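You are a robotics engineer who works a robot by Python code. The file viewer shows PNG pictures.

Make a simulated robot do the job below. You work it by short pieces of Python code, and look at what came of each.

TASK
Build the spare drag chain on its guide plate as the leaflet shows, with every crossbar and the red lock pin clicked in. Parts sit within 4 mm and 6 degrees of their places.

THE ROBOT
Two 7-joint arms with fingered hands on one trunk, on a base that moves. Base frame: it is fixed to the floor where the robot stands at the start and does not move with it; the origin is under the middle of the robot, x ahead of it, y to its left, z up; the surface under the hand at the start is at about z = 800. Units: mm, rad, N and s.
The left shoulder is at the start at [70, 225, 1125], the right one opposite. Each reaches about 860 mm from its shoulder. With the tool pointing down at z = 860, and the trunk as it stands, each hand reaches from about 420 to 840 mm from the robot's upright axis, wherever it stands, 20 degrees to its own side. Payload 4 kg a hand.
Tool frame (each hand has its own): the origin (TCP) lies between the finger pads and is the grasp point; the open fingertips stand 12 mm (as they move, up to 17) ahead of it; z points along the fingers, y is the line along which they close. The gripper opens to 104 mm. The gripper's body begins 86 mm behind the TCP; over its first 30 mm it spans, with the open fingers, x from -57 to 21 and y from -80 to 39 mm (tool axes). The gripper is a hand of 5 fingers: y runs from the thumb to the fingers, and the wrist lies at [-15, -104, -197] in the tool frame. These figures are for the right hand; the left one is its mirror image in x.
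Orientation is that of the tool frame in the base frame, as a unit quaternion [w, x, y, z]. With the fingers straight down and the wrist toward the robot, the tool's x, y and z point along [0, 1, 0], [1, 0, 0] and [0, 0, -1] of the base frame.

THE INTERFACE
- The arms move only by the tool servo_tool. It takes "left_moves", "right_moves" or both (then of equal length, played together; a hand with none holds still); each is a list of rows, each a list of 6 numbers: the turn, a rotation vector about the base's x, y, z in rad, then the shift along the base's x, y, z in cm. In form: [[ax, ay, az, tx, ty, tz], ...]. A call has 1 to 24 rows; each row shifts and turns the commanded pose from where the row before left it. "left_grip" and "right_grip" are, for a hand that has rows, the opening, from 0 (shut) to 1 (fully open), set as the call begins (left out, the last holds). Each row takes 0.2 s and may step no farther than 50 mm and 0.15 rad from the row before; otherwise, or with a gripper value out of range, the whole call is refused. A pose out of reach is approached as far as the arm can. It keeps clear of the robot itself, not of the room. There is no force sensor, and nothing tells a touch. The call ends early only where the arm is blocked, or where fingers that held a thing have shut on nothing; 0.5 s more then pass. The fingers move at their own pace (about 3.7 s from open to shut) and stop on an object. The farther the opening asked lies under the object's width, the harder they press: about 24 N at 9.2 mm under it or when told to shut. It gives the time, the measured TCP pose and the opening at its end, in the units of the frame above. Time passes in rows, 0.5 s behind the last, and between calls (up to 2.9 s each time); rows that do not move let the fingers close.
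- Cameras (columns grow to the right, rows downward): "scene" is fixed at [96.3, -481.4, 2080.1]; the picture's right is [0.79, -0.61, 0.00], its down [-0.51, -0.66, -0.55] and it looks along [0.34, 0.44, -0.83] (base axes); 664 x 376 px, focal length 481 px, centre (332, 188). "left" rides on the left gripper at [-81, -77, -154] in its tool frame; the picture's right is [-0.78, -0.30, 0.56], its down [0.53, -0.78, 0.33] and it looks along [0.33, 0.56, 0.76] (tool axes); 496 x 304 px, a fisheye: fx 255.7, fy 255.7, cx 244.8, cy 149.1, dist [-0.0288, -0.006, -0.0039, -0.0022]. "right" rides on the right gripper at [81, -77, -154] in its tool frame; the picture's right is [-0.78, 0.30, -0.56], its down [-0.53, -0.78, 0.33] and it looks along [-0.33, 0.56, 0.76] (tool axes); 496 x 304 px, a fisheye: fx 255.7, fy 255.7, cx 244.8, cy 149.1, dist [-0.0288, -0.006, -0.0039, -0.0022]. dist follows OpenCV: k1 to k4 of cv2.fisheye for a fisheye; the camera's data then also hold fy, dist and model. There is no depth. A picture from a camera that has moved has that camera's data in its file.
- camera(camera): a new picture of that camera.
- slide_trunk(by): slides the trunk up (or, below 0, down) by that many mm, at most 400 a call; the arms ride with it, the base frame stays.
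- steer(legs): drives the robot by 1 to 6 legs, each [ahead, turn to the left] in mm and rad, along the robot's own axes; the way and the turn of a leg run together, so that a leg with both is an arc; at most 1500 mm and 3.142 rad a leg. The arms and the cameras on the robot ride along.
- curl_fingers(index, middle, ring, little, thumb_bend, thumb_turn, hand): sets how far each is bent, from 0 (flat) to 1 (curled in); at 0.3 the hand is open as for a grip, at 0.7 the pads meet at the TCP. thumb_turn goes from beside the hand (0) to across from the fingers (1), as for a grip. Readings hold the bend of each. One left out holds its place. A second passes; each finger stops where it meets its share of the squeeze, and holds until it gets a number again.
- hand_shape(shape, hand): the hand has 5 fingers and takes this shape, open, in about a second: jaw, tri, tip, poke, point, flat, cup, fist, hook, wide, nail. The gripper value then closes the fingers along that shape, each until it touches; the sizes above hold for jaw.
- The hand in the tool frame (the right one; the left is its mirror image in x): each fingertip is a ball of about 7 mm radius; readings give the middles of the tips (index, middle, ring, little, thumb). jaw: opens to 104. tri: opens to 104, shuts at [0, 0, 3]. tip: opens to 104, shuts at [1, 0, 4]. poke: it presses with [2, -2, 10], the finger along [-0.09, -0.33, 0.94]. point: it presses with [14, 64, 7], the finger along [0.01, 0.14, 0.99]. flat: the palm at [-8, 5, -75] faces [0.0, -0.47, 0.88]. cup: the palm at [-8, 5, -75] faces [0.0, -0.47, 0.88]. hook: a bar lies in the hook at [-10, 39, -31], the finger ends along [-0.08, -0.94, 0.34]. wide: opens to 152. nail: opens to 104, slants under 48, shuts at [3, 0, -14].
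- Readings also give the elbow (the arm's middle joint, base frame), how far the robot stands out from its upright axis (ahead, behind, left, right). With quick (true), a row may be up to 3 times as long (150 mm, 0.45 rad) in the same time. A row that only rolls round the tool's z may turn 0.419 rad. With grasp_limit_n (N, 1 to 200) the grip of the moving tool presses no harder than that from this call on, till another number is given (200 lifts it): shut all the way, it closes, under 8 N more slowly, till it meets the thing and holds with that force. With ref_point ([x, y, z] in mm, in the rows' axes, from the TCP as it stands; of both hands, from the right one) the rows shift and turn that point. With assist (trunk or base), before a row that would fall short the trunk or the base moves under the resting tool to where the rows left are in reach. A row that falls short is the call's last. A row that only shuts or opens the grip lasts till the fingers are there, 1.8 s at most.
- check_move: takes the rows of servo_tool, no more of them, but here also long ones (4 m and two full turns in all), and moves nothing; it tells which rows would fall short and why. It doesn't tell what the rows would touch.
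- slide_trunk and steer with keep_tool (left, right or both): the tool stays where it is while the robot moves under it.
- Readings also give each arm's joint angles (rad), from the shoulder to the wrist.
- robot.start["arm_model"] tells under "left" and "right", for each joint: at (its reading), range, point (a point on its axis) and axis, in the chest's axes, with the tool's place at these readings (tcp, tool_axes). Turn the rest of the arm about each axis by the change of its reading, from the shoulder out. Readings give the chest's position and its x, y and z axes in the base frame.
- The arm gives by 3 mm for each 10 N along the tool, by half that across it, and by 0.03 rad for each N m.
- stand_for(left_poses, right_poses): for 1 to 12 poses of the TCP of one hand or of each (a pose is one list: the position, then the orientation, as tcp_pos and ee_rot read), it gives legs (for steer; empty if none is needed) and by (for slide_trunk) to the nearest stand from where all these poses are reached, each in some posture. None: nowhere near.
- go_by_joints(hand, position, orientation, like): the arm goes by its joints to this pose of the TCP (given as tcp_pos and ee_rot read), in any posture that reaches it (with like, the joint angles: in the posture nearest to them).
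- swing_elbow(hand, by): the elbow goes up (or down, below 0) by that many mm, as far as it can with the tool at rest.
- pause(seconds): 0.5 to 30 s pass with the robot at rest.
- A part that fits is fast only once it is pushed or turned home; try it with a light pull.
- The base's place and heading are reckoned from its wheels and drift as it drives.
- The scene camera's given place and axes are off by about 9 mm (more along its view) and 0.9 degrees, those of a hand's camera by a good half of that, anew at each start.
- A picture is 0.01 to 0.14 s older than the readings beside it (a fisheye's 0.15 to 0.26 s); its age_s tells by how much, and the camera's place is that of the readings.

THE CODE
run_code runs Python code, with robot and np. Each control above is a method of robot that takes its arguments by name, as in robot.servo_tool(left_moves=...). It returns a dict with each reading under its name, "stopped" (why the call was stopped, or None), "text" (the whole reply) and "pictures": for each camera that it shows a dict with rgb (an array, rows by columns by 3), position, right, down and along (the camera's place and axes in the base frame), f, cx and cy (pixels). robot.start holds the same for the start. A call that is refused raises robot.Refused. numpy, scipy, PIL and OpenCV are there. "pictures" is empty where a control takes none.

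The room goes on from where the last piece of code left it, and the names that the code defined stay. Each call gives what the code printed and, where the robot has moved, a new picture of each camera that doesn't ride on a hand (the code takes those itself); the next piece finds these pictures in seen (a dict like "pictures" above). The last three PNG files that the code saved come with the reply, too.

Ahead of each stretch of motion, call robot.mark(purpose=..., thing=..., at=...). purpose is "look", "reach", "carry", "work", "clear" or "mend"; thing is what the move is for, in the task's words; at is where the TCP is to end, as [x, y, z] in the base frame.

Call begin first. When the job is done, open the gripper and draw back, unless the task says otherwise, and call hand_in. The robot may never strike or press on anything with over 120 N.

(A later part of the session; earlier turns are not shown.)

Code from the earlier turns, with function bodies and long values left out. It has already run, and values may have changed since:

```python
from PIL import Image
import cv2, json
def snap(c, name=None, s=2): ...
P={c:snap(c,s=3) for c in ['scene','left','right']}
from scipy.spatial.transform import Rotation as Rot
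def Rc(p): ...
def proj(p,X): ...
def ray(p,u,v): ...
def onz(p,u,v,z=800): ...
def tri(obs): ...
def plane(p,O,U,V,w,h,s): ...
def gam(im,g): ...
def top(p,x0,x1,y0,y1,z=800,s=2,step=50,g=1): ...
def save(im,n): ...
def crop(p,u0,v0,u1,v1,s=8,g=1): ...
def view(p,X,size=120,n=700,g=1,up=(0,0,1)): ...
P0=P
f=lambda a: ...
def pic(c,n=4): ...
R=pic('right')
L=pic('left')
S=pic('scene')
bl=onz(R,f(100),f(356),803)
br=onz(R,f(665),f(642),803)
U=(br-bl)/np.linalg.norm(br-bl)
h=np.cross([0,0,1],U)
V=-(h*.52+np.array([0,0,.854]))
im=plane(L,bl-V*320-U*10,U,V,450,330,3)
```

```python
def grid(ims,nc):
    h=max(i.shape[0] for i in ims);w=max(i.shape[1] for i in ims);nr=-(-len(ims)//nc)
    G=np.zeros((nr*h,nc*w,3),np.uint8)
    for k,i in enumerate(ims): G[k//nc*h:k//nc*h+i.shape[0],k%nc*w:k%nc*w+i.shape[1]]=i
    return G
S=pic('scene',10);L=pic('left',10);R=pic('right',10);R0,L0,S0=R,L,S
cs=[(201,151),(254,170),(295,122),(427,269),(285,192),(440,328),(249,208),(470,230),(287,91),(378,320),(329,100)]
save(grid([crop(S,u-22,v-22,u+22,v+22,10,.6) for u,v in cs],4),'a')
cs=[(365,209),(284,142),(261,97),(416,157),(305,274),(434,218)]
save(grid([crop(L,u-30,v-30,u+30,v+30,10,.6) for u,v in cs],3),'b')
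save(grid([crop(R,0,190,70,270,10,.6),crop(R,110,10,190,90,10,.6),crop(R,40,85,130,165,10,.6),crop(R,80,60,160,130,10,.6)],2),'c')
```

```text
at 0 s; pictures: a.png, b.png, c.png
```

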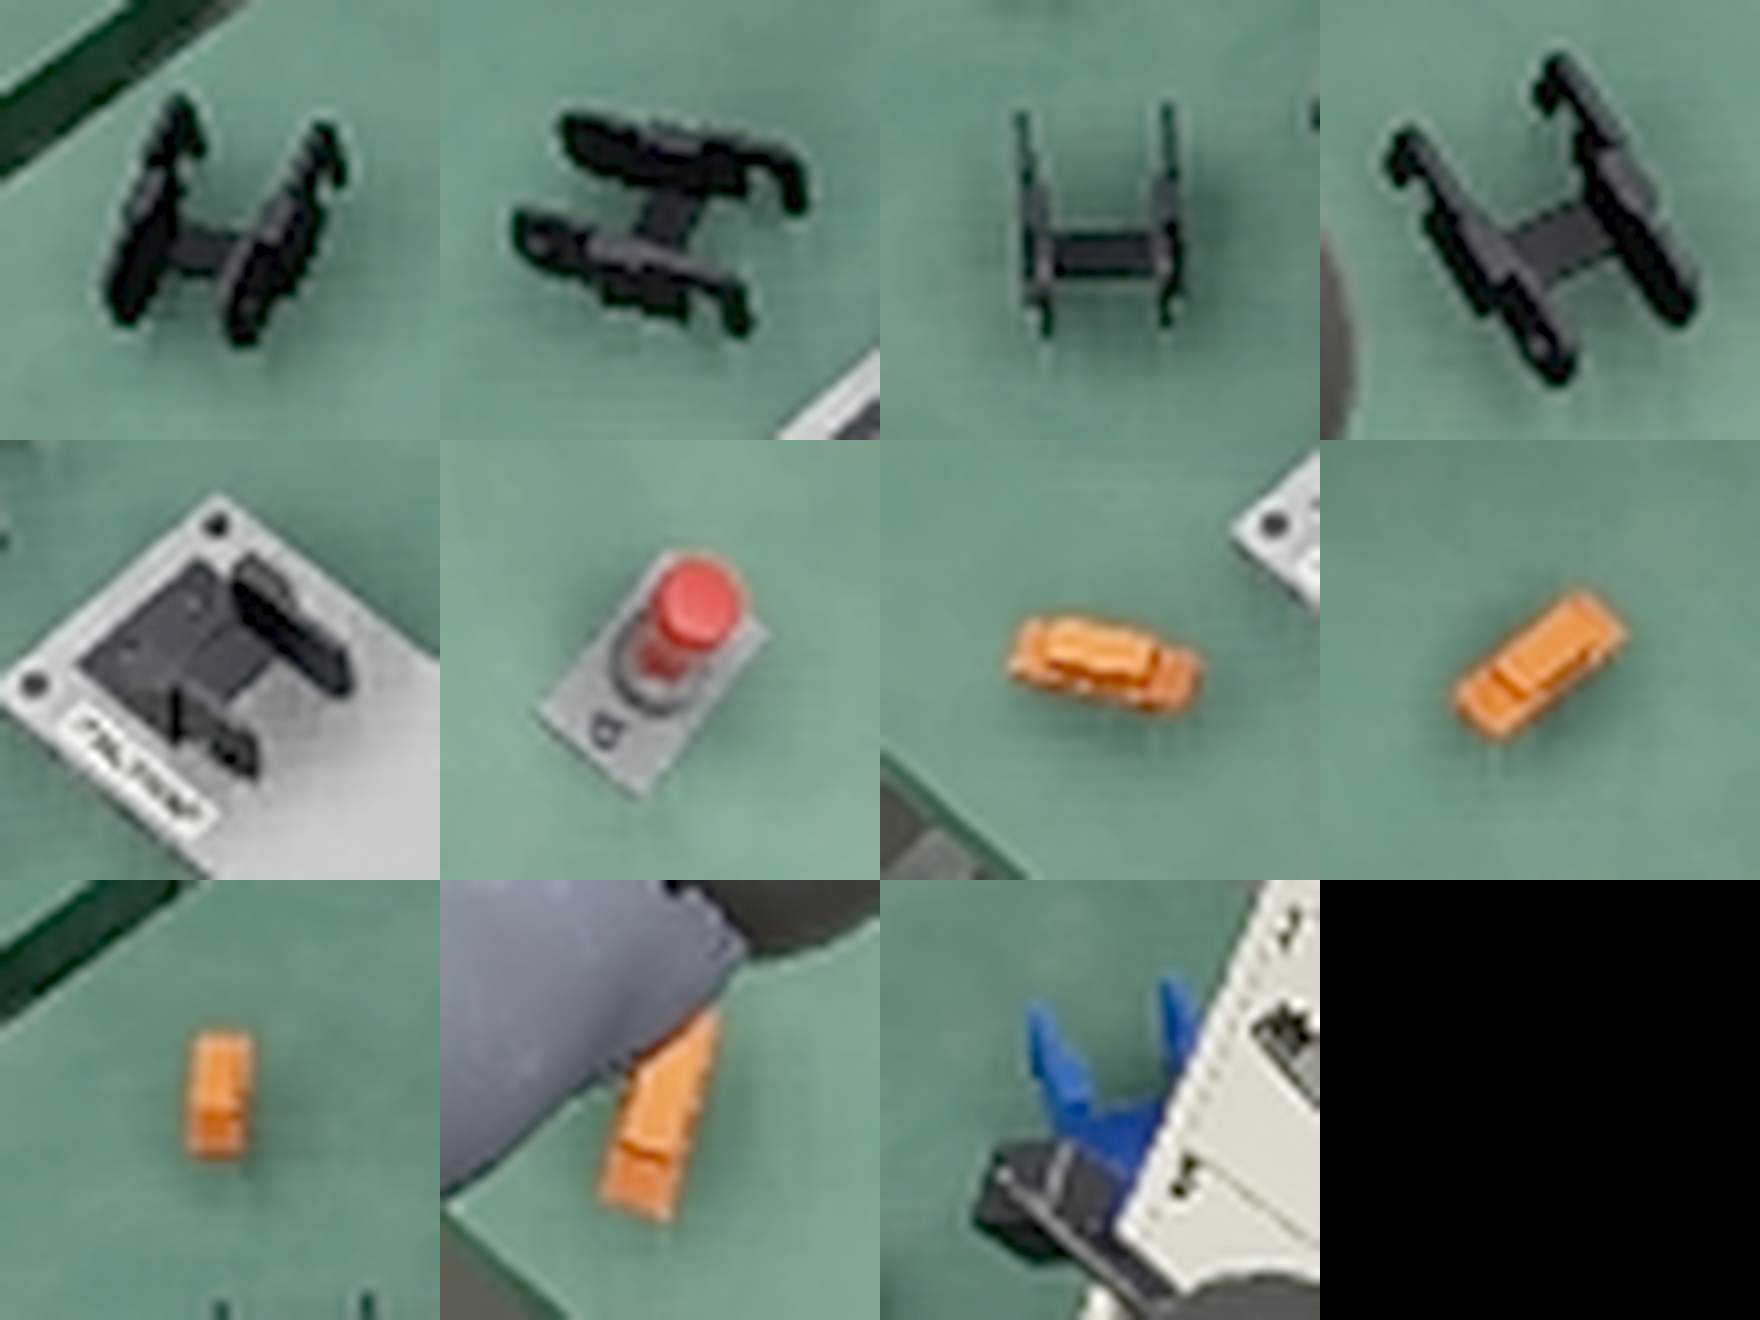

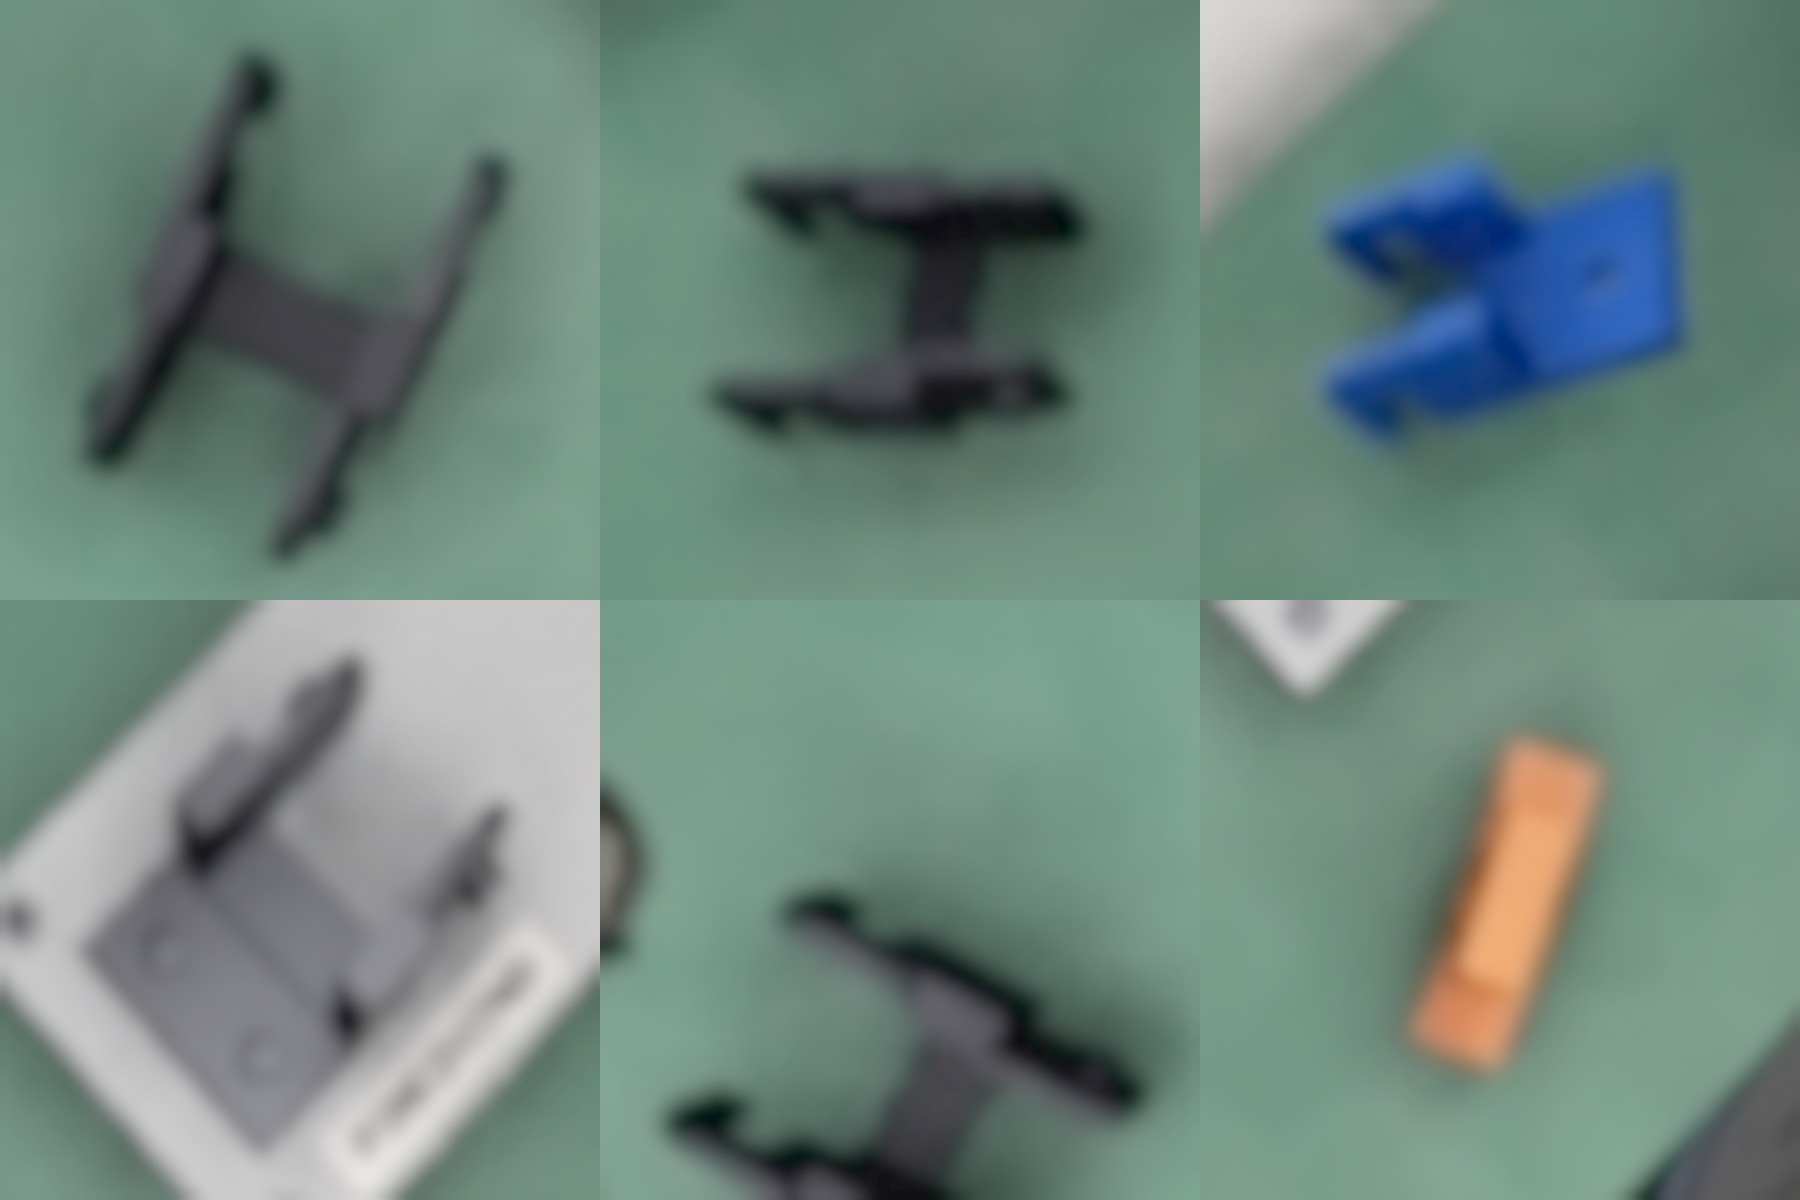

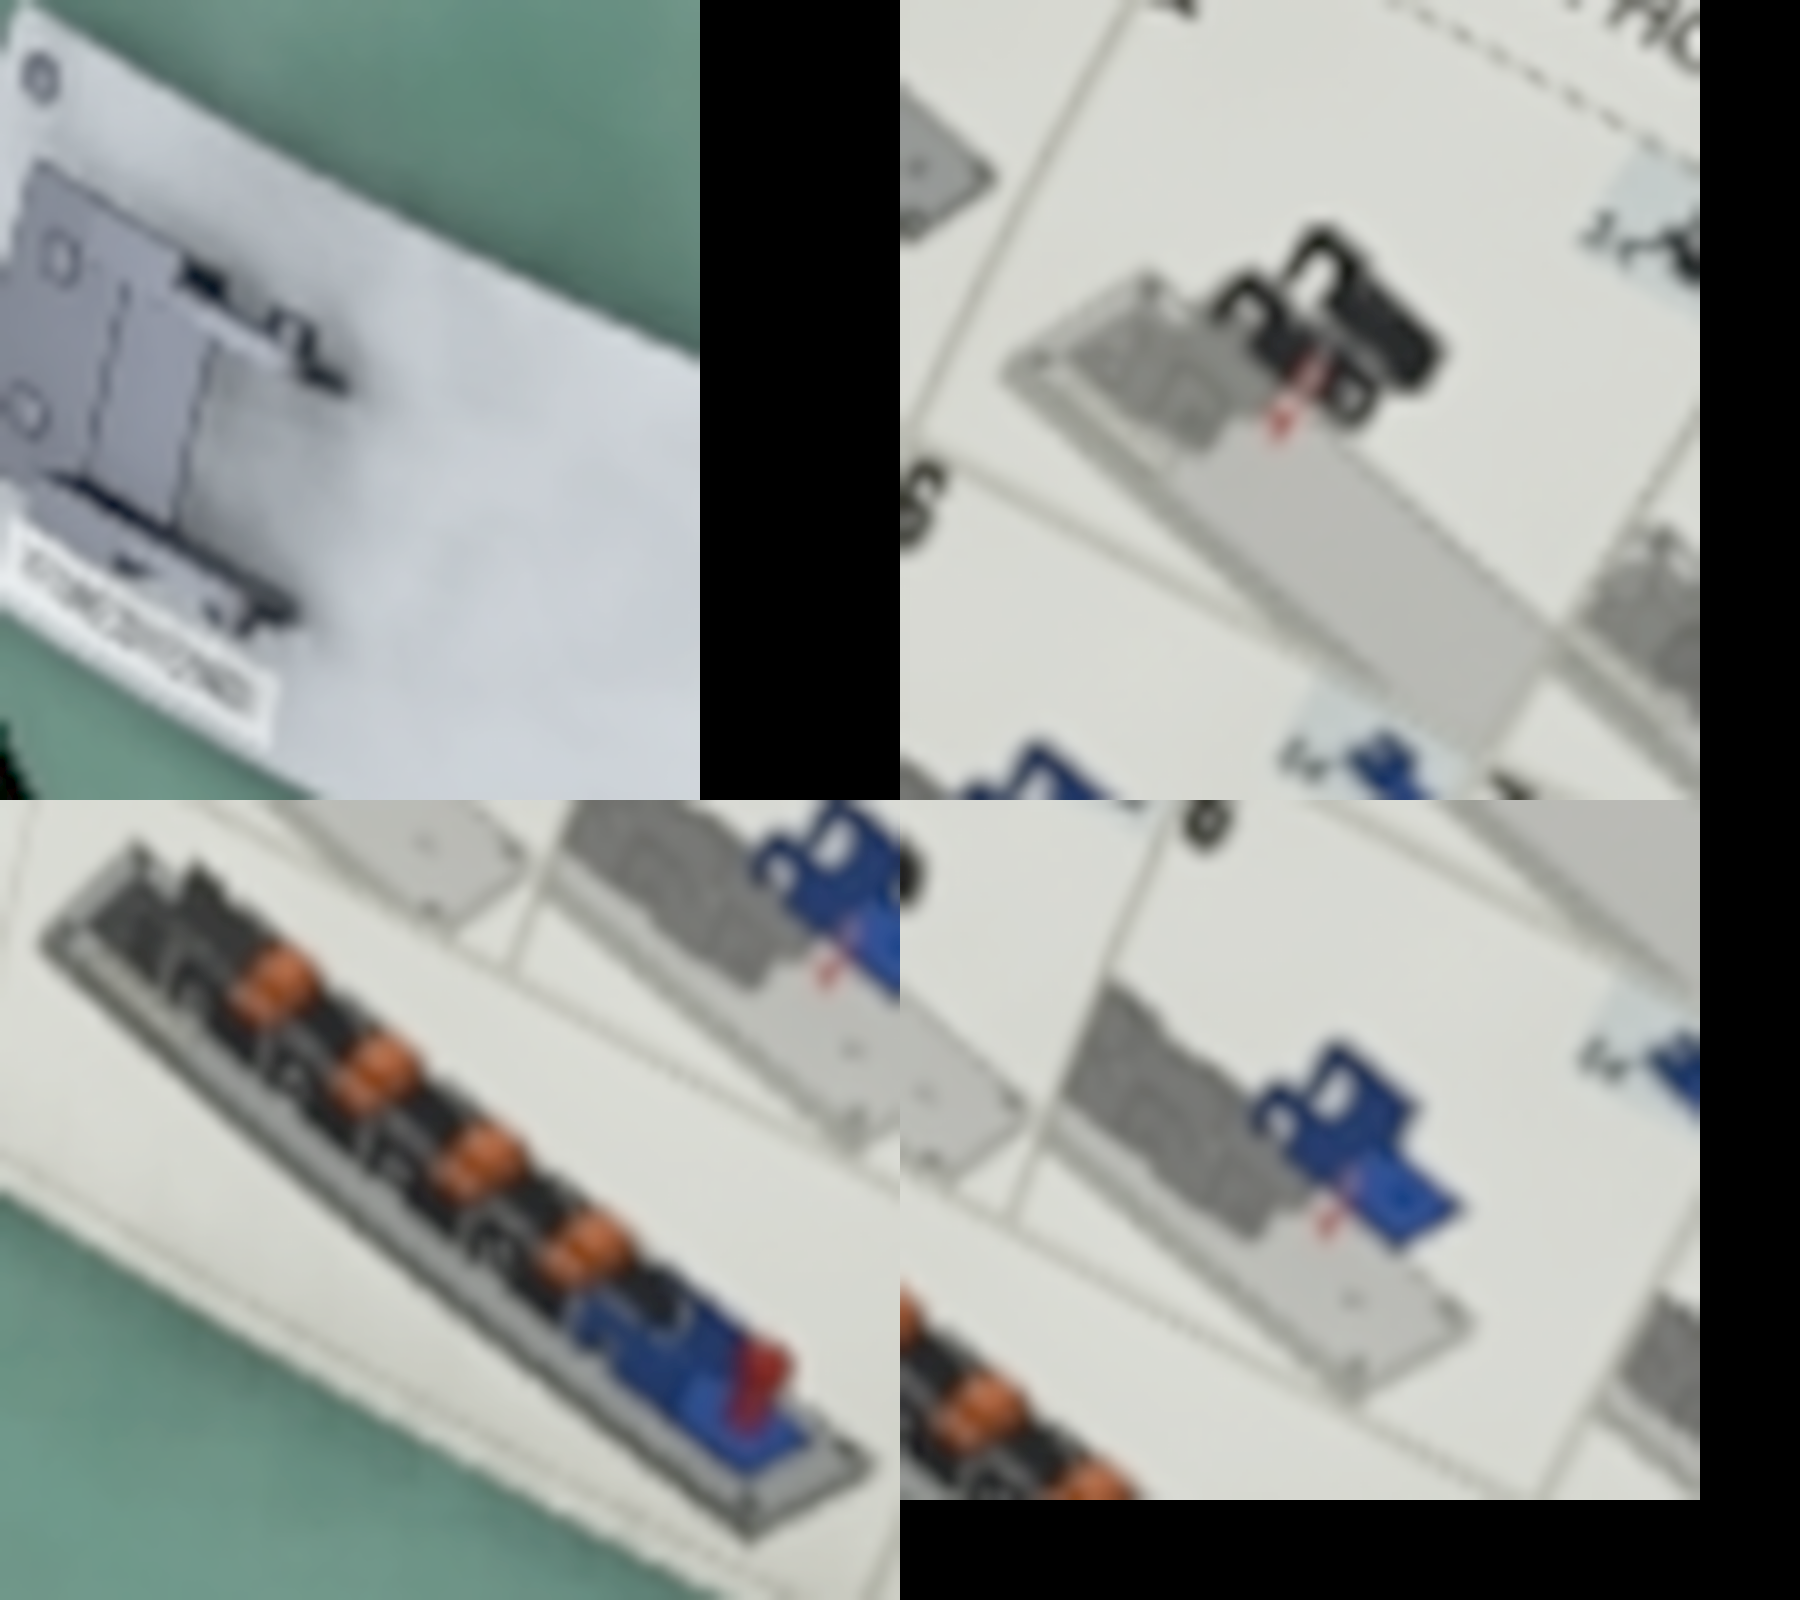

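```python
from scipy.optimize import least_squares, minimize
def blob(p,u,v,r=4,dark=True):
    g=p['rgb'].astype(float).mean(2)
    for it in range(5):
        yy,xx=np.mgrid[max(0,int(v)-r-3):min(g.shape[0],int(v)+r+4),max(0,int(u)-r-3):min(g.shape[1],int(u)+r+4)]
        d=np.hypot(xx-u,yy-v); G=g[yy,xx]; bg=np.median(G[(d>r-1)&(d<=r+.5)])
        w=np.clip((bg-G) if dark else (G-bg),0,None)*np.clip(r-d,0,1); w=np.clip(w-.2*w.max(),0,None)
        u,v=(w*xx).sum()/w.sum(),(w*yy).sum()/w.sum()
    return u,v
obs=[]
for n,o in dict(s1=[(S,853,536),(L,1163,476),(R,12,594)],hole=[(S,1083,766),(L,1462,193),(R,541,872)],s2=[(S,799,584),(L,1243,568)],s3=[(L,1437,142),(R,598,820)],s4=[(S,1081,815)]).items():
    for p,u,v in o:
        uv=blob(p,f(u),f(v),3 if (p is S or n=='s3' and p is L) else 4); obs.append((p,n,uv)); print(n,p['cam'],np.array(uv),f(u),f(v))
for n,o in dict(bl=[(S,948,448),(L,1010,348),(R,99,357)],br=[(S,1237,692),(L,1337,57),(R,666,643)],tl=[(S,1049,207),(L,734,15)]).items():
    for p,u,v in o: obs.append((p,n,(f(u),f(v))))
def adj(p,c):
    q=dict(p); M=Rc(p); q['position']=p['position']+M@c[3:6]; M=M@Rot.from_rotvec(c[:3]).as_matrix()
    q['right'],q['down'],q['along']=M.T; return q
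names=['s1','s2','s3','s4','hole','bl','br','tl']; cams=['scene','left','right']
X0=np.array([[500,292,808],[420,277,808],[570,-87,808],[490,-100,808],[523,-62,808],[647,328,802],[695,-90,802],[800,350,1060]],float)
def res(x):
    C=dict(zip(cams,x[:18].reshape(3,6))); X=dict(zip(names,x[18:].reshape(-1,3))); r=[]
    for p,n,uv in obs: r+=list((proj(adj(p,C[p['cam']]),X[n])-uv)/.4)
    r+=list(C['scene']/[.01,.01,.01,6,6,12]); r+=list(C['left']/[.006,.006,.006,3,3,5]); r+=list(C['right']/[.006,.006,.006,3,3,5])
    r+=[(X[n][2]-X['s1'][2])/.3 for n in names[1:5]]+[(X['bl'][2]-X['br'][2])/.3,(X['bl'][2]-803)/5]
    return np.array(r)
s=least_squares(res,np.r_[np.zeros(18),X0.ravel()],x_scale='jac'); print(s.cost); print(s.x[:18].reshape(3,6)*[57.3,57.3,57.3,1,1,1]); print(s.x[18:].reshape(-1,3))
CAL=dict(zip(cams,s.x[:18].reshape(3,6)))
cal=lambda p:adj(p,CAL[p['cam']])
save(top(cal(S),150,950,-450,750,s=1.6,z=810),'a')
print(R['position'],P0['right']['position'],L['position'])
```

```text
s1 scene [284.23 178.11] 284.0 178.33333333333334
s1 left [387.23 158.52] 387.3333333333333 158.33333333333334
s1 right [  3.63 197.22] 3.666666666666667 197.66666666666666
hole scene [360.51 254.95] 360.6666666666667 255.0
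hole left [486.86  64.18] 487.0 64.0
hole right [179.93 290.26] 180.0 290.3333333333333
s2 scene [265.99 194.  ] 266.0 194.33333333333334
s2 left [414.19 188.65] 414.0 189.0
s3 left [479.86  45.31] 478.6666666666667 47.0
s3 right [199.03 272.72] 199.0 273.0
s4 scene [360.68 271.38] 360.0 271.3333333333333
14.75058283984673
[[-0.78 -0.08  0.07  0.93  1.16  6.36]
 [ 0.2  -0.07 -0.1   0.93 -0.5  -6.22]
 [-0.08 -0.16  0.22 -1.   -1.87 -0.99]]
[[ 496.9   288.41  812.36]
 [ 418.5   273.85  812.36]
 [ 565.46  -87.95  812.46]
 [ 487.17 -103.76  812.36]
 [ 519.63  -63.98  812.28]
 [ 648.    327.82  799.67]
 [ 694.91  -92.89  799.66]
 [ 794.57  342.09 1063.08]]
[ 531.8  105.2 1253.1] [ 531.8  105.2 1253.1] [ 356.4  349.  1286.1]
at 0 s; pictures: a.png
```

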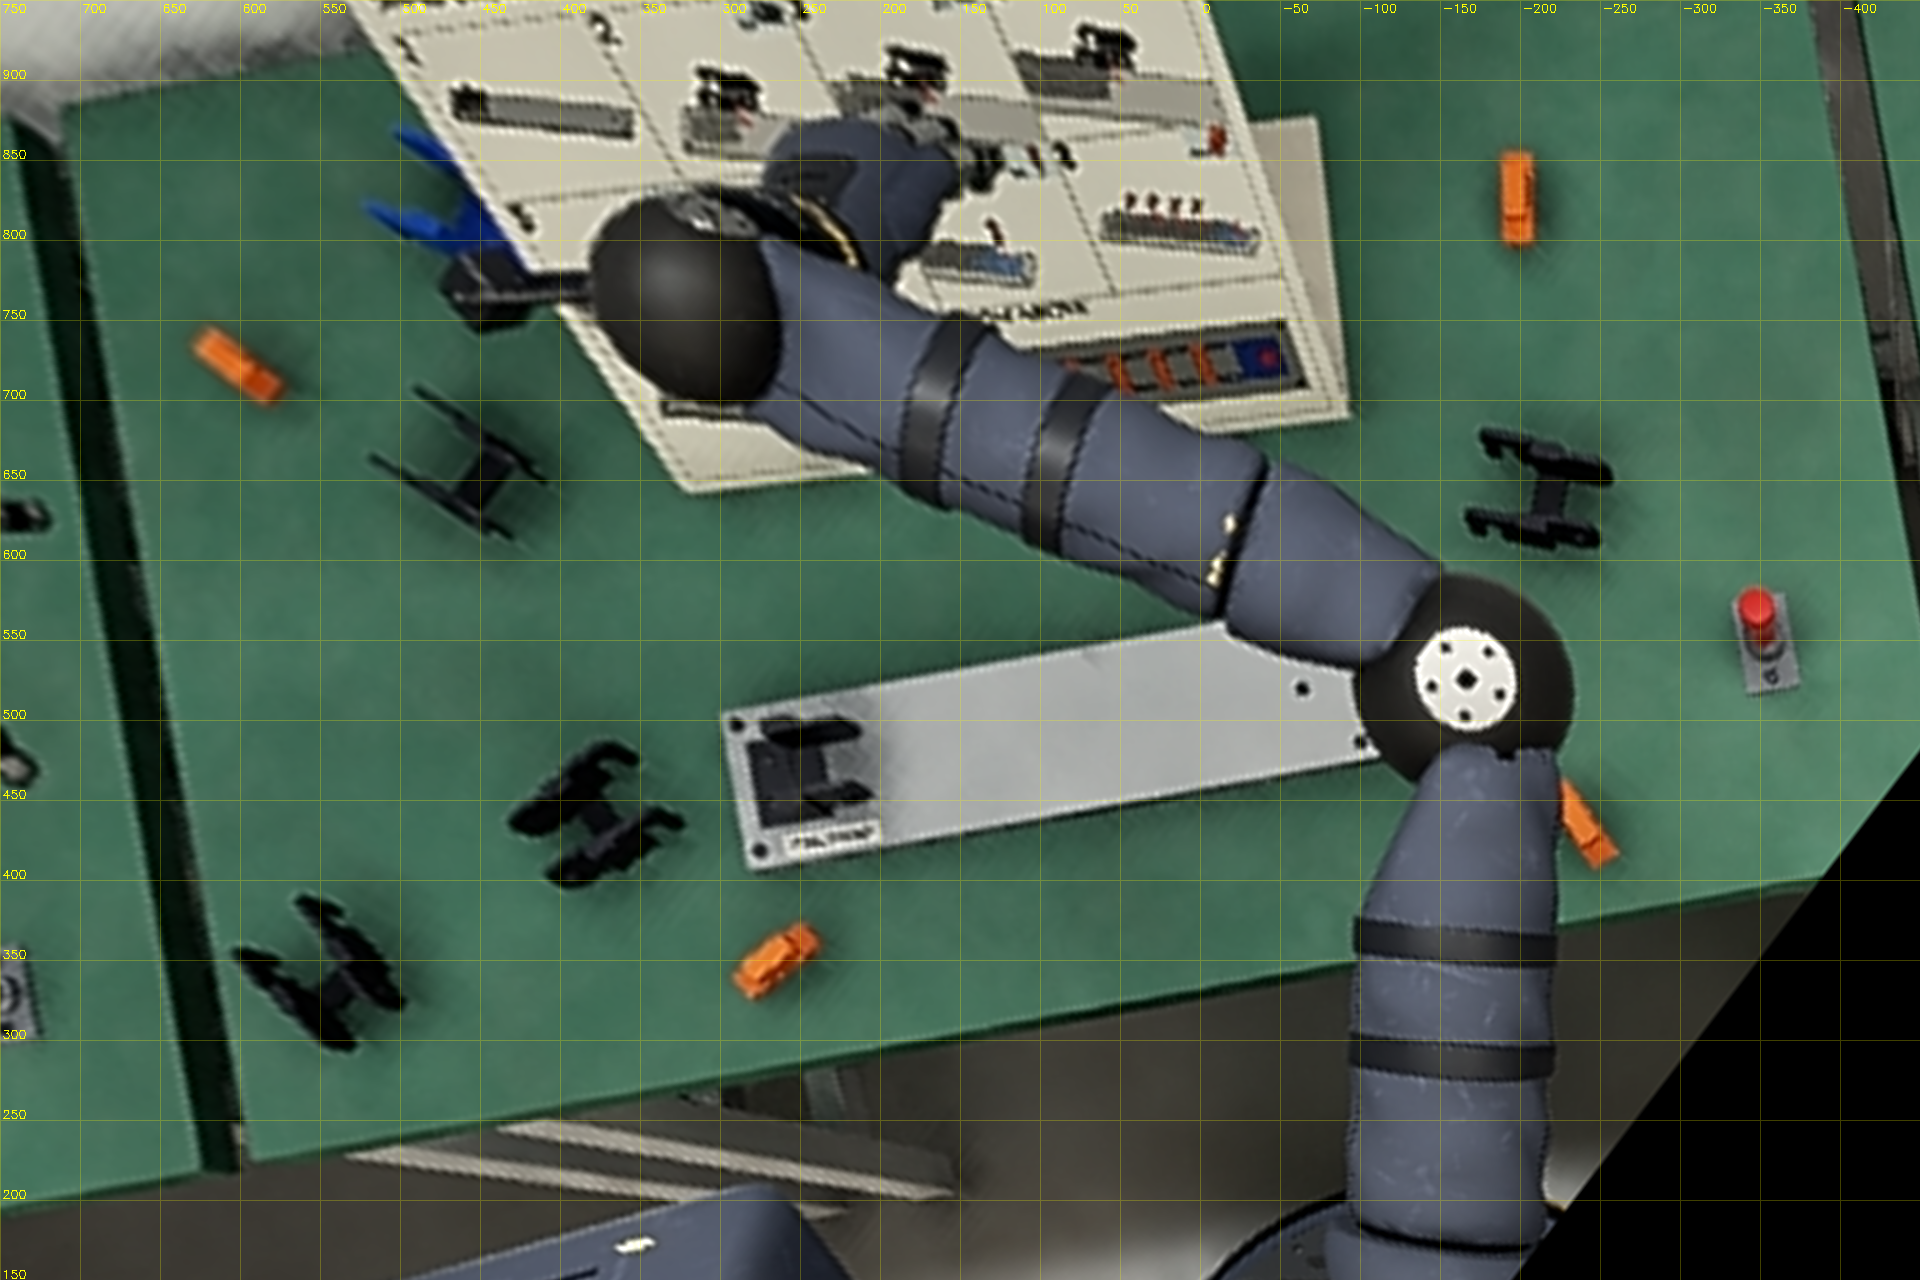

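```python
AM=robot.start['arm_model']
def Ryaw(deg,lean=0,roll=0):
    a=np.radians(deg); y=np.array([np.cos(a),np.sin(a),0]); z=np.array([0,0,-1.]); M=np.stack([np.cross(y,z),y,z],1)
    return M@Rot.from_euler('XY',[lean,roll],degrees=True).as_matrix()
def quat(M): q=Rot.from_matrix(M).as_quat(); return [float(q[3]),*map(float,q[:3])]
def mat(q): return Rot.from_quat([*q[1:],q[0]]).as_matrix()
def fk(h,q,full=False):
    m=AM[h]; Rr=np.eye(3); t=np.zeros(3); pts=[]
    for i in range(7):
        p=np.array(m['point'][i]); a=np.array(m['axis'][i]); Ri=Rot.from_rotvec(a/np.linalg.norm(a)*(q[i]-m['at'][i])).as_matrix()
        pts.append(Rr@p+t); t=t+Rr@(p-Ri@p); Rr=Rr@Ri
    o=(Rr@np.array(m['tcp'])+t, Rr@np.array(m['tool_axes']).T)
    return o+(np.array(pts),) if full else o
for h in AM:
    pt=np.array(AM[h]['point']); print(np.linalg.norm(pt[3]-pt[1]),np.linalg.norm(pt[5]-pt[3]))
def wrist(h,p,M): return np.array(p)+M@np.array([-15 if h=='right' else 15,-104,-197])
T=dict(A=('left',[440,385,820],-145),B=('left',[335,542,820],-55),C=('left',[653,450,820],-35),Blue=('left',[805,462,820],-22),X1=('left',[350,264,815],-55),X1b=('left',[350,264,815],-145),X2=('left',[720,600,815],55),X2b=('left',[720,600,815],-35),
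 P1=('left',[475,190,832],10),P3=('left',[495,80,832],10),P5=('left',[515,-32,832],10),P1b=('left',[475,190,860],-80),
 D=('right',[640,-218,820],-12),Pin=('right',[548,-355,850],0),X3=('right',[825,-198,815],0),X3b=('right',[825,-198,815],90),X4=('right',[437,-239,815],30),P4=('right',[505,24,832],10),P1r=('right',[475,190,832],10))
for n,(h,p,yw) in T.items():
    w=wrist(h,p,Ryaw(yw)); sh=np.array([70,225 if h=='left' else -225,1125]); 
    r=robot.stand_for(**{h+'_poses':[[*p,*quat(Ryaw(yw))]]})
    print(n,np.linalg.norm(w-sh).round(),r['text'][:200].replace('\n',' | '))
for ks in (['A','B','C','Blue','X1','X2','P1','P5','D','Pin','X3','X4','P4'],['A','B','C','Blue','X1b','X2b','P1','P1b','P5','D','Pin','X3','X4','P4']):
    print(robot.stand_for(**{h+'_poses':[[*T[k][1],*quat(Ryaw(T[k][2]))] for k in ks if T[k][0]==h] for h in AM})['text'])
```

```text
330.60390197334334 310.6559833642352
330.6534288344822 310.714306075533
A 519.0 legs: [] | by: -100.0
B 477.0 legs: [] | by: 0.0
C 597.0 legs: [[0.0, 0.785], [106.1, 0.0], [0.0, -0.785]] | by: 0.0
Blue 715.0 legs: [[0.0, 0.321], [237.2, 0.0], [0.0, -0.321]] | by: 0.0
X1 291.0 legs: [] | by: 0.0
X1b 400.0 legs: [] | by: 0.0
X2 660.0 legs: [[0.0, 0.464], [167.7, 0.0], [0.0, -0.464]] | by: 0.0
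X2b 736.0 legs: [[0.0, 0.983], [270.4, 0.0], [0.0, -0.983]] | by: 0.0
P1 317.0 legs: [] | by: 0.0
P3 365.0 legs: [] | by: 0.0
P5 439.0 legs: [] | by: 0.0
P1b 413.0 legs: [] | by: 0.0
D 478.0 legs: [] | by: 0.0
Pin 409.0 legs: [] | by: 0.0
X3 661.0 legs: [[150.0, 0.0]] | by: 0.0
X3b 782.0 legs: [[300.0, 0.0]] | by: 0.0
X4 316.0 legs: [] | by: 0.0
P4 410.0 legs: [] | by: 0.0
P1r 498.0 legs: [] | by: 0.0
legs: [[0.0, 0.244], [309.2, 0.0], [0.0, -0.244]]
by: 200.0
legs: [[0.0, 0.244], [309.2, 0.0], [0.0, -0.244]]
by: 200.0
at 0 s; pictures: scene
```

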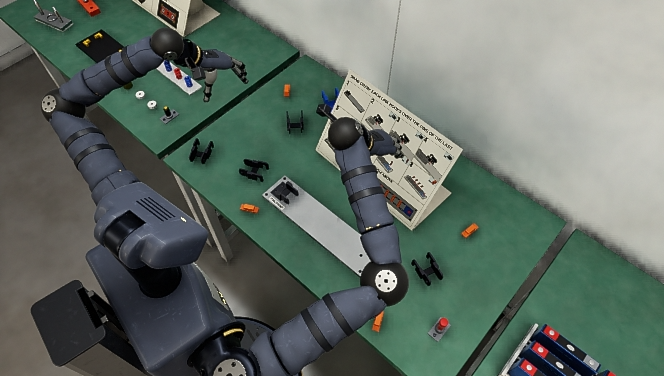

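```python
RD={k:v for k,v in robot.start.items() if k not in('pictures','text','arm_model')}
CMD={h:[np.array(RD[h+'_tcp_pos'],float),Ryaw(0)] for h in AM}
for p in (S0,L0,R0): p['rd']=dict(RD)
def upd(r,show=True):
    RD.update({k:v for k,v in r.items() if k not in('pictures','text')})
    if r.get('stopped'): print('STOPPED',r['stopped'])
    extra=[l for l in r['text'].split('\n') if l.split(':')[0] not in robot.start]
    if extra: print('>>',extra)
    return r
def ypr(M):
    yw=np.degrees(np.arctan2(M[1,1],M[0,1])); return np.r_[yw,Rot.from_matrix(Ryaw(yw).T@M).as_euler('XYZ',degrees=True)[:2]]
def st(h):
    print(h,'t',RD['time'],'pos',np.array(RD[h+'_tcp_pos']),'ypr',ypr(mat(RD[h+'_ee_rot'])),'cmd',CMD[h][0],ypr(CMD[h][1]),'open',RD[h+'_opening'],'\n  q',np.array(RD[h+'_joint angles']),'elbow',RD[h+'_elbow'],'chest',RD['chest position'],'\n  tips',np.array(RD[h+'_fingertips']).tolist())
PICS=[S0,L0,R0]
def pic(c,n=6):
    ps=[robot.camera(camera=c) for i in range(n)]
    p=dict(ps[-1]['pictures'][c]); p['rgb']=np.mean([q['pictures'][c]['rgb'] for q in ps],0).round().astype(np.uint8)
    p['rd']=dict(RD); p['cam']=c; p['cmd']={h:[CMD[h][0].copy(),CMD[h][1].copy()] for h in CMD}; p['id']=len(PICS); PICS.append(p); return p
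for i,p in enumerate(PICS): p['id']=i; p['cmd']={h:[CMD[h][0].copy(),CMD[h][1].copy()] for h in CMD}
def path(h,wps,v=35,w=.12,n=None,blend=30,start=None):
    # smooth path through waypoints [(pos,R)], eased; returns poses
    p0,M0=start or CMD[h]; Ps=[np.array(p0,float)];Ms=[M0]
    for p,M in wps: Ps.append(np.array(p,float)); Ms.append(Ms[-1] if M is None else M)
    DP=[Ps[0]];DM=[Ms[0]]
    for i in range(len(Ps)-1):
        rv=Rot.from_matrix(Ms[i+1]@Ms[i].T).as_rotvec(); c=max(np.linalg.norm(Ps[i+1]-Ps[i])/v,np.linalg.norm(rv)/w); k=max(1,int(np.ceil(c*20)))
        for j in range(1,k+1): DP.append(Ps[i]+(Ps[i+1]-Ps[i])*j/k); DM.append(Rot.from_rotvec(rv*j/k).as_matrix()@Ms[i])
    DP=np.array(DP);N=len(DP);b=int(blend/v*20)
    DP=np.array([DP[i-min(b,i,N-1-i):i+min(b,i,N-1-i)+1].mean(0) for i in range(N)])
    if n is None: n=max(1,int(np.ceil((N-1)/20+(1.5 if N>30 else 0))))
    sp=np.ones(n)
    if n>=5: sp[[0,-1]]=.45; sp[[1,-2]]=.85
    elif n>=3: sp[[0,-1]]=.6
    s=np.cumsum(sp)/sp.sum()*(N-1); out=[]
    for x in s:
        i=min(int(x),N-2);fr=x-i; out.append((DP[i]*(1-fr)+DP[i+1]*fr,Rot.from_rotvec(Rot.from_matrix(DM[i+1]@DM[i].T).as_rotvec()*fr).as_matrix()@DM[i]))
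    return out
def rows(h,poses):
    p,M=CMD[h];o=[]
    for q,N in poses: o.append([*map(float,Rot.from_matrix(N@M.T).as_rotvec()),*map(float,(q-p)/10)]); p,M=q,N
    return o
def run(P,grip={},**kw):
    n=max(len(v) for v in P.values()); P={h:v+[v[-1]]*(n-len(v)) for h,v in P.items()}
    for i in range(0,n,24):
        a={h+'_moves':rows(h,P[h][i:i+24]) for h in P}
        if i==0: a.update({h+'_grip':g for h,g in grip.items()})
        r=upd(robot.servo_tool(**a,**kw))
        for h in P: CMD[h]=list(P[h][i:i+24][-1])
        if r.get('stopped'): break
    for h in P: st(h)
    return r
def go(h,wps,grip=None,v=35,w=.12,n=None,blend=30,**kw):
    return run({h:path(h,wps,v,w,n,blend)},{} if grip is None else {h:grip},**kw)
def chk(h,wps,**k):
    po=path(h,wps,**k)
    if len(po)>24: po=path(h,wps,**{**k,'n':24})
    print(robot.check_move(**{h+'_moves':rows(h,po)})['text'])
chk('right',[([636,-218,900],Ryaw(-12)),([636,-218,820],None),([636,-218,900],None),([475,190,900],Ryaw(10)),([475,190,832],None)])
chk('left',[([440,385,1000],Ryaw(-80)),([440,385,900],Ryaw(-145)),([440,385,820],None)])
robot.mark(purpose='reach',thing='first chain link',at=[636,-218,905])
upd(robot.hand_shape(shape='tri',hand='right')); st('right')
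r=go('right',[([636,-218,905],Ryaw(-12))],grip=.85)
R1=pic('right');S1=pic('scene')
save(crop(R1,0,0,496,304,3,.7),'a')
for p in (R0,R1): M=mat(p['rd']['right_ee_rot']); print(M.T@(p['position']-p['rd']['right_tcp_pos']),(M.T@Rc(p)).round(4).tolist())
```

```text
every row is in reach
right fingertips at the last pose, as now bent (base frame): [[531.0, 206.0, 831.0], [535.0, 190.0, 830.0], [538.0, 173.0, 834.0], [539.0, 158.0, 853.0], [417.0, 180.0, 832.0]]
every row is in reach
left fingertips at the last pose, as now bent (base frame): [[389.0, 357.0, 817.0], [398.0, 343.0, 816.0], [407.0, 328.0, 820.0], [418.0, 318.0, 839.0], [488.0, 420.0, 818.0]]
right t 0.9 pos [ 610.2   22.1 1098.6] ypr [ 0. -0.  0.] cmd [ 610.3   22.  1098.6] [ 0. -0.  0.] open 102.2 
  q [ 1.77  0.17 -1.31  1.36 -2.04  1.64 -2.03] elbow [387.9, -262.7, 1195.5] chest [0.1, 0.6, 1125.4] 
  tips [[8.9, 58.5, 4.1], [-8.3, 59.2, 3.8], [-24.5, -8.0, -50.9], [-37.3, -9.5, -55.0], [0.2, -59.2, 1.6]]
>> ["right joints allow a turn about the tool's z of: [2.094, -0.698]"]
right t 3.6 pos [ 636.9 -218.4  906.5] ypr [-11.93  -0.14   0.18] cmd [ 636. -218.  905.] [-12.  -0.   0.] open 89.3 
  q [ 1.44  0.77 -1.45  1.67 -2.25  1.32 -1.98] elbow [320.4, -441.0, 1093.5] chest [0.2, 0.5, 1125.4] 
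  tips [[9.6, 50.7, 4.2], [-8.8, 50.5, 4.6], [-24.3, -6.8, -55.2], [-36.0, -8.0, -62.2], [-0.7, -52.3, 2.7]]
[  83.2  -78.5 -154.5] [[-0.7761, -0.5351, -0.3337], [0.2964, -0.7766, 0.5559], [-0.5566, 0.3325, 0.7613]]
[  80.19  -78.5  -151.85] [[-0.7745, -0.537, -0.3342], [0.298, -0.7759, 0.556], [-0.5579, 0.3311, 0.761]]
at 4 s; pictures: scene, a.png
```

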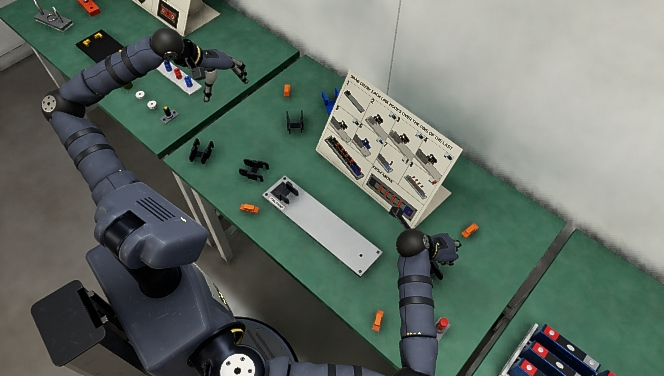

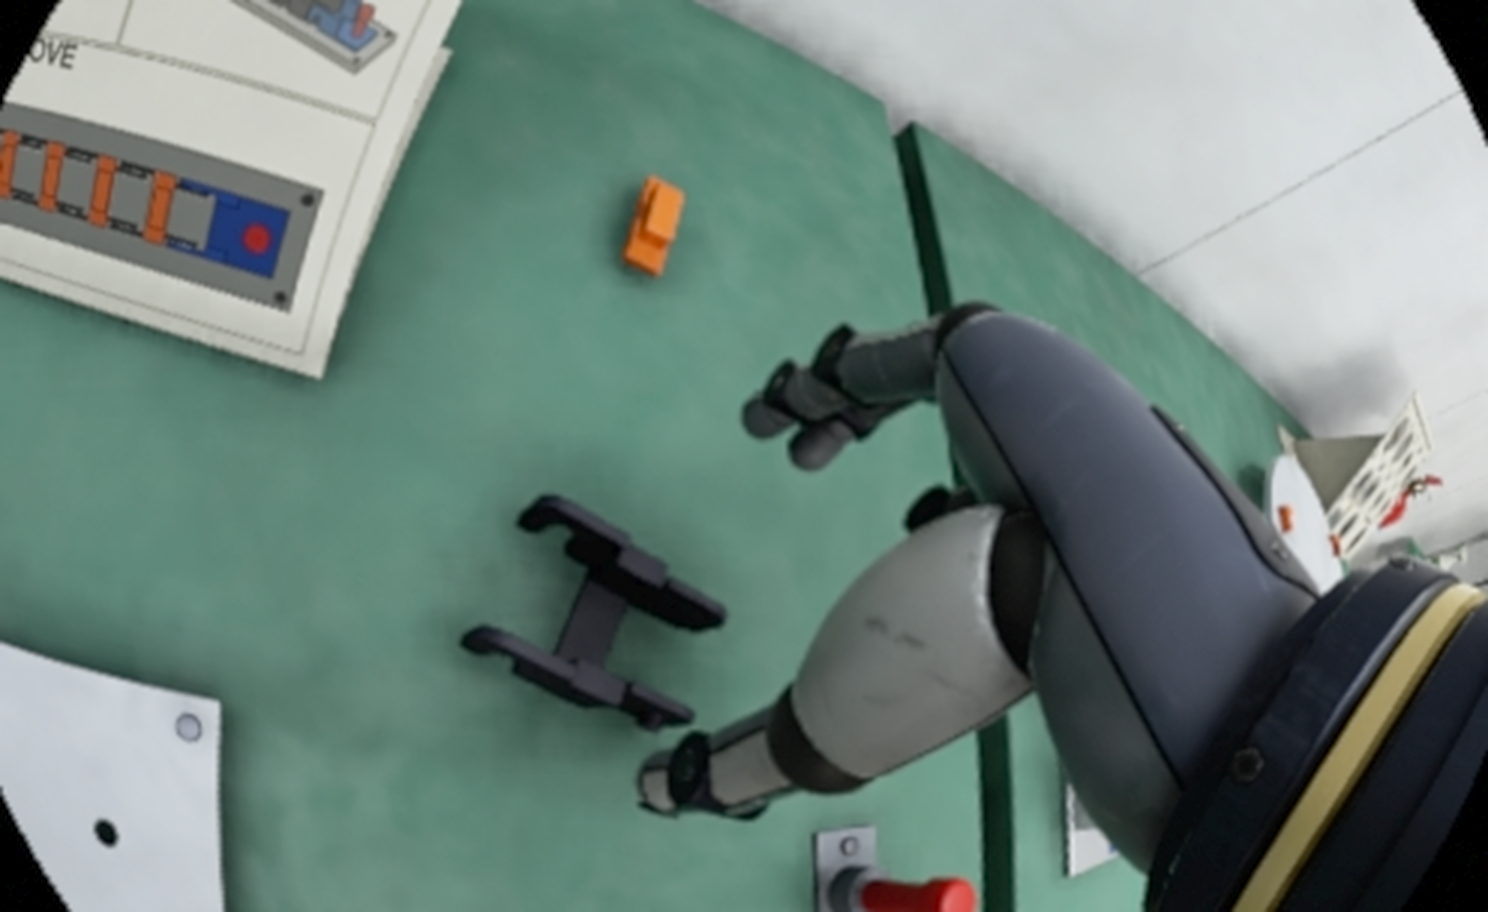

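```python
for p in (R0,R1): q,M=p['cmd']['right']; print(M.T@(p['position']-q),(M.T@Rc(p)).round(4).tolist(), fk('right',p['rd']['right_joint angles'])[0]+p['rd']['chest position']-q)
save(grid([crop(R1,145,155,250,255,10,.5),grid([crop(R1,195,50,240,100,10,.8),crop(R1,265,265,335,304,10,.8)],1)],2),'a')
c=cal(R1)
bl=np.array([648,327.8,800]);br=np.array([694.9,-92.9,800]);tl=np.array([794.6,342.1,1063]);U=(br-bl)/np.linalg.norm(br-bl);V=bl-tl;V-=U*(V@U);V/=np.linalg.norm(V)
save(gam(plane(c,br-U*170-V*90,U,V,170,90,10),.7),'b')
save(gam(plane(cal(S1),bl-V*320-U*10,U,V,450,330,3),.8),'c')
```

```text
[  83.2  -78.5 -154.5] [[-0.7761, -0.5351, -0.3337], [0.2964, -0.7766, 0.5559], [-0.5566, 0.3325, 0.7613]] [-0.43  0.72  2.26]
[  79.41  -78.02 -153.4 ] [[-0.7759, -0.5369, -0.3312], [0.2976, -0.7744, 0.5583], [-0.5562, 0.3347, 0.7607]] [-0.25  0.35  1.64]
at 4 s; pictures: b.png, c.png
```

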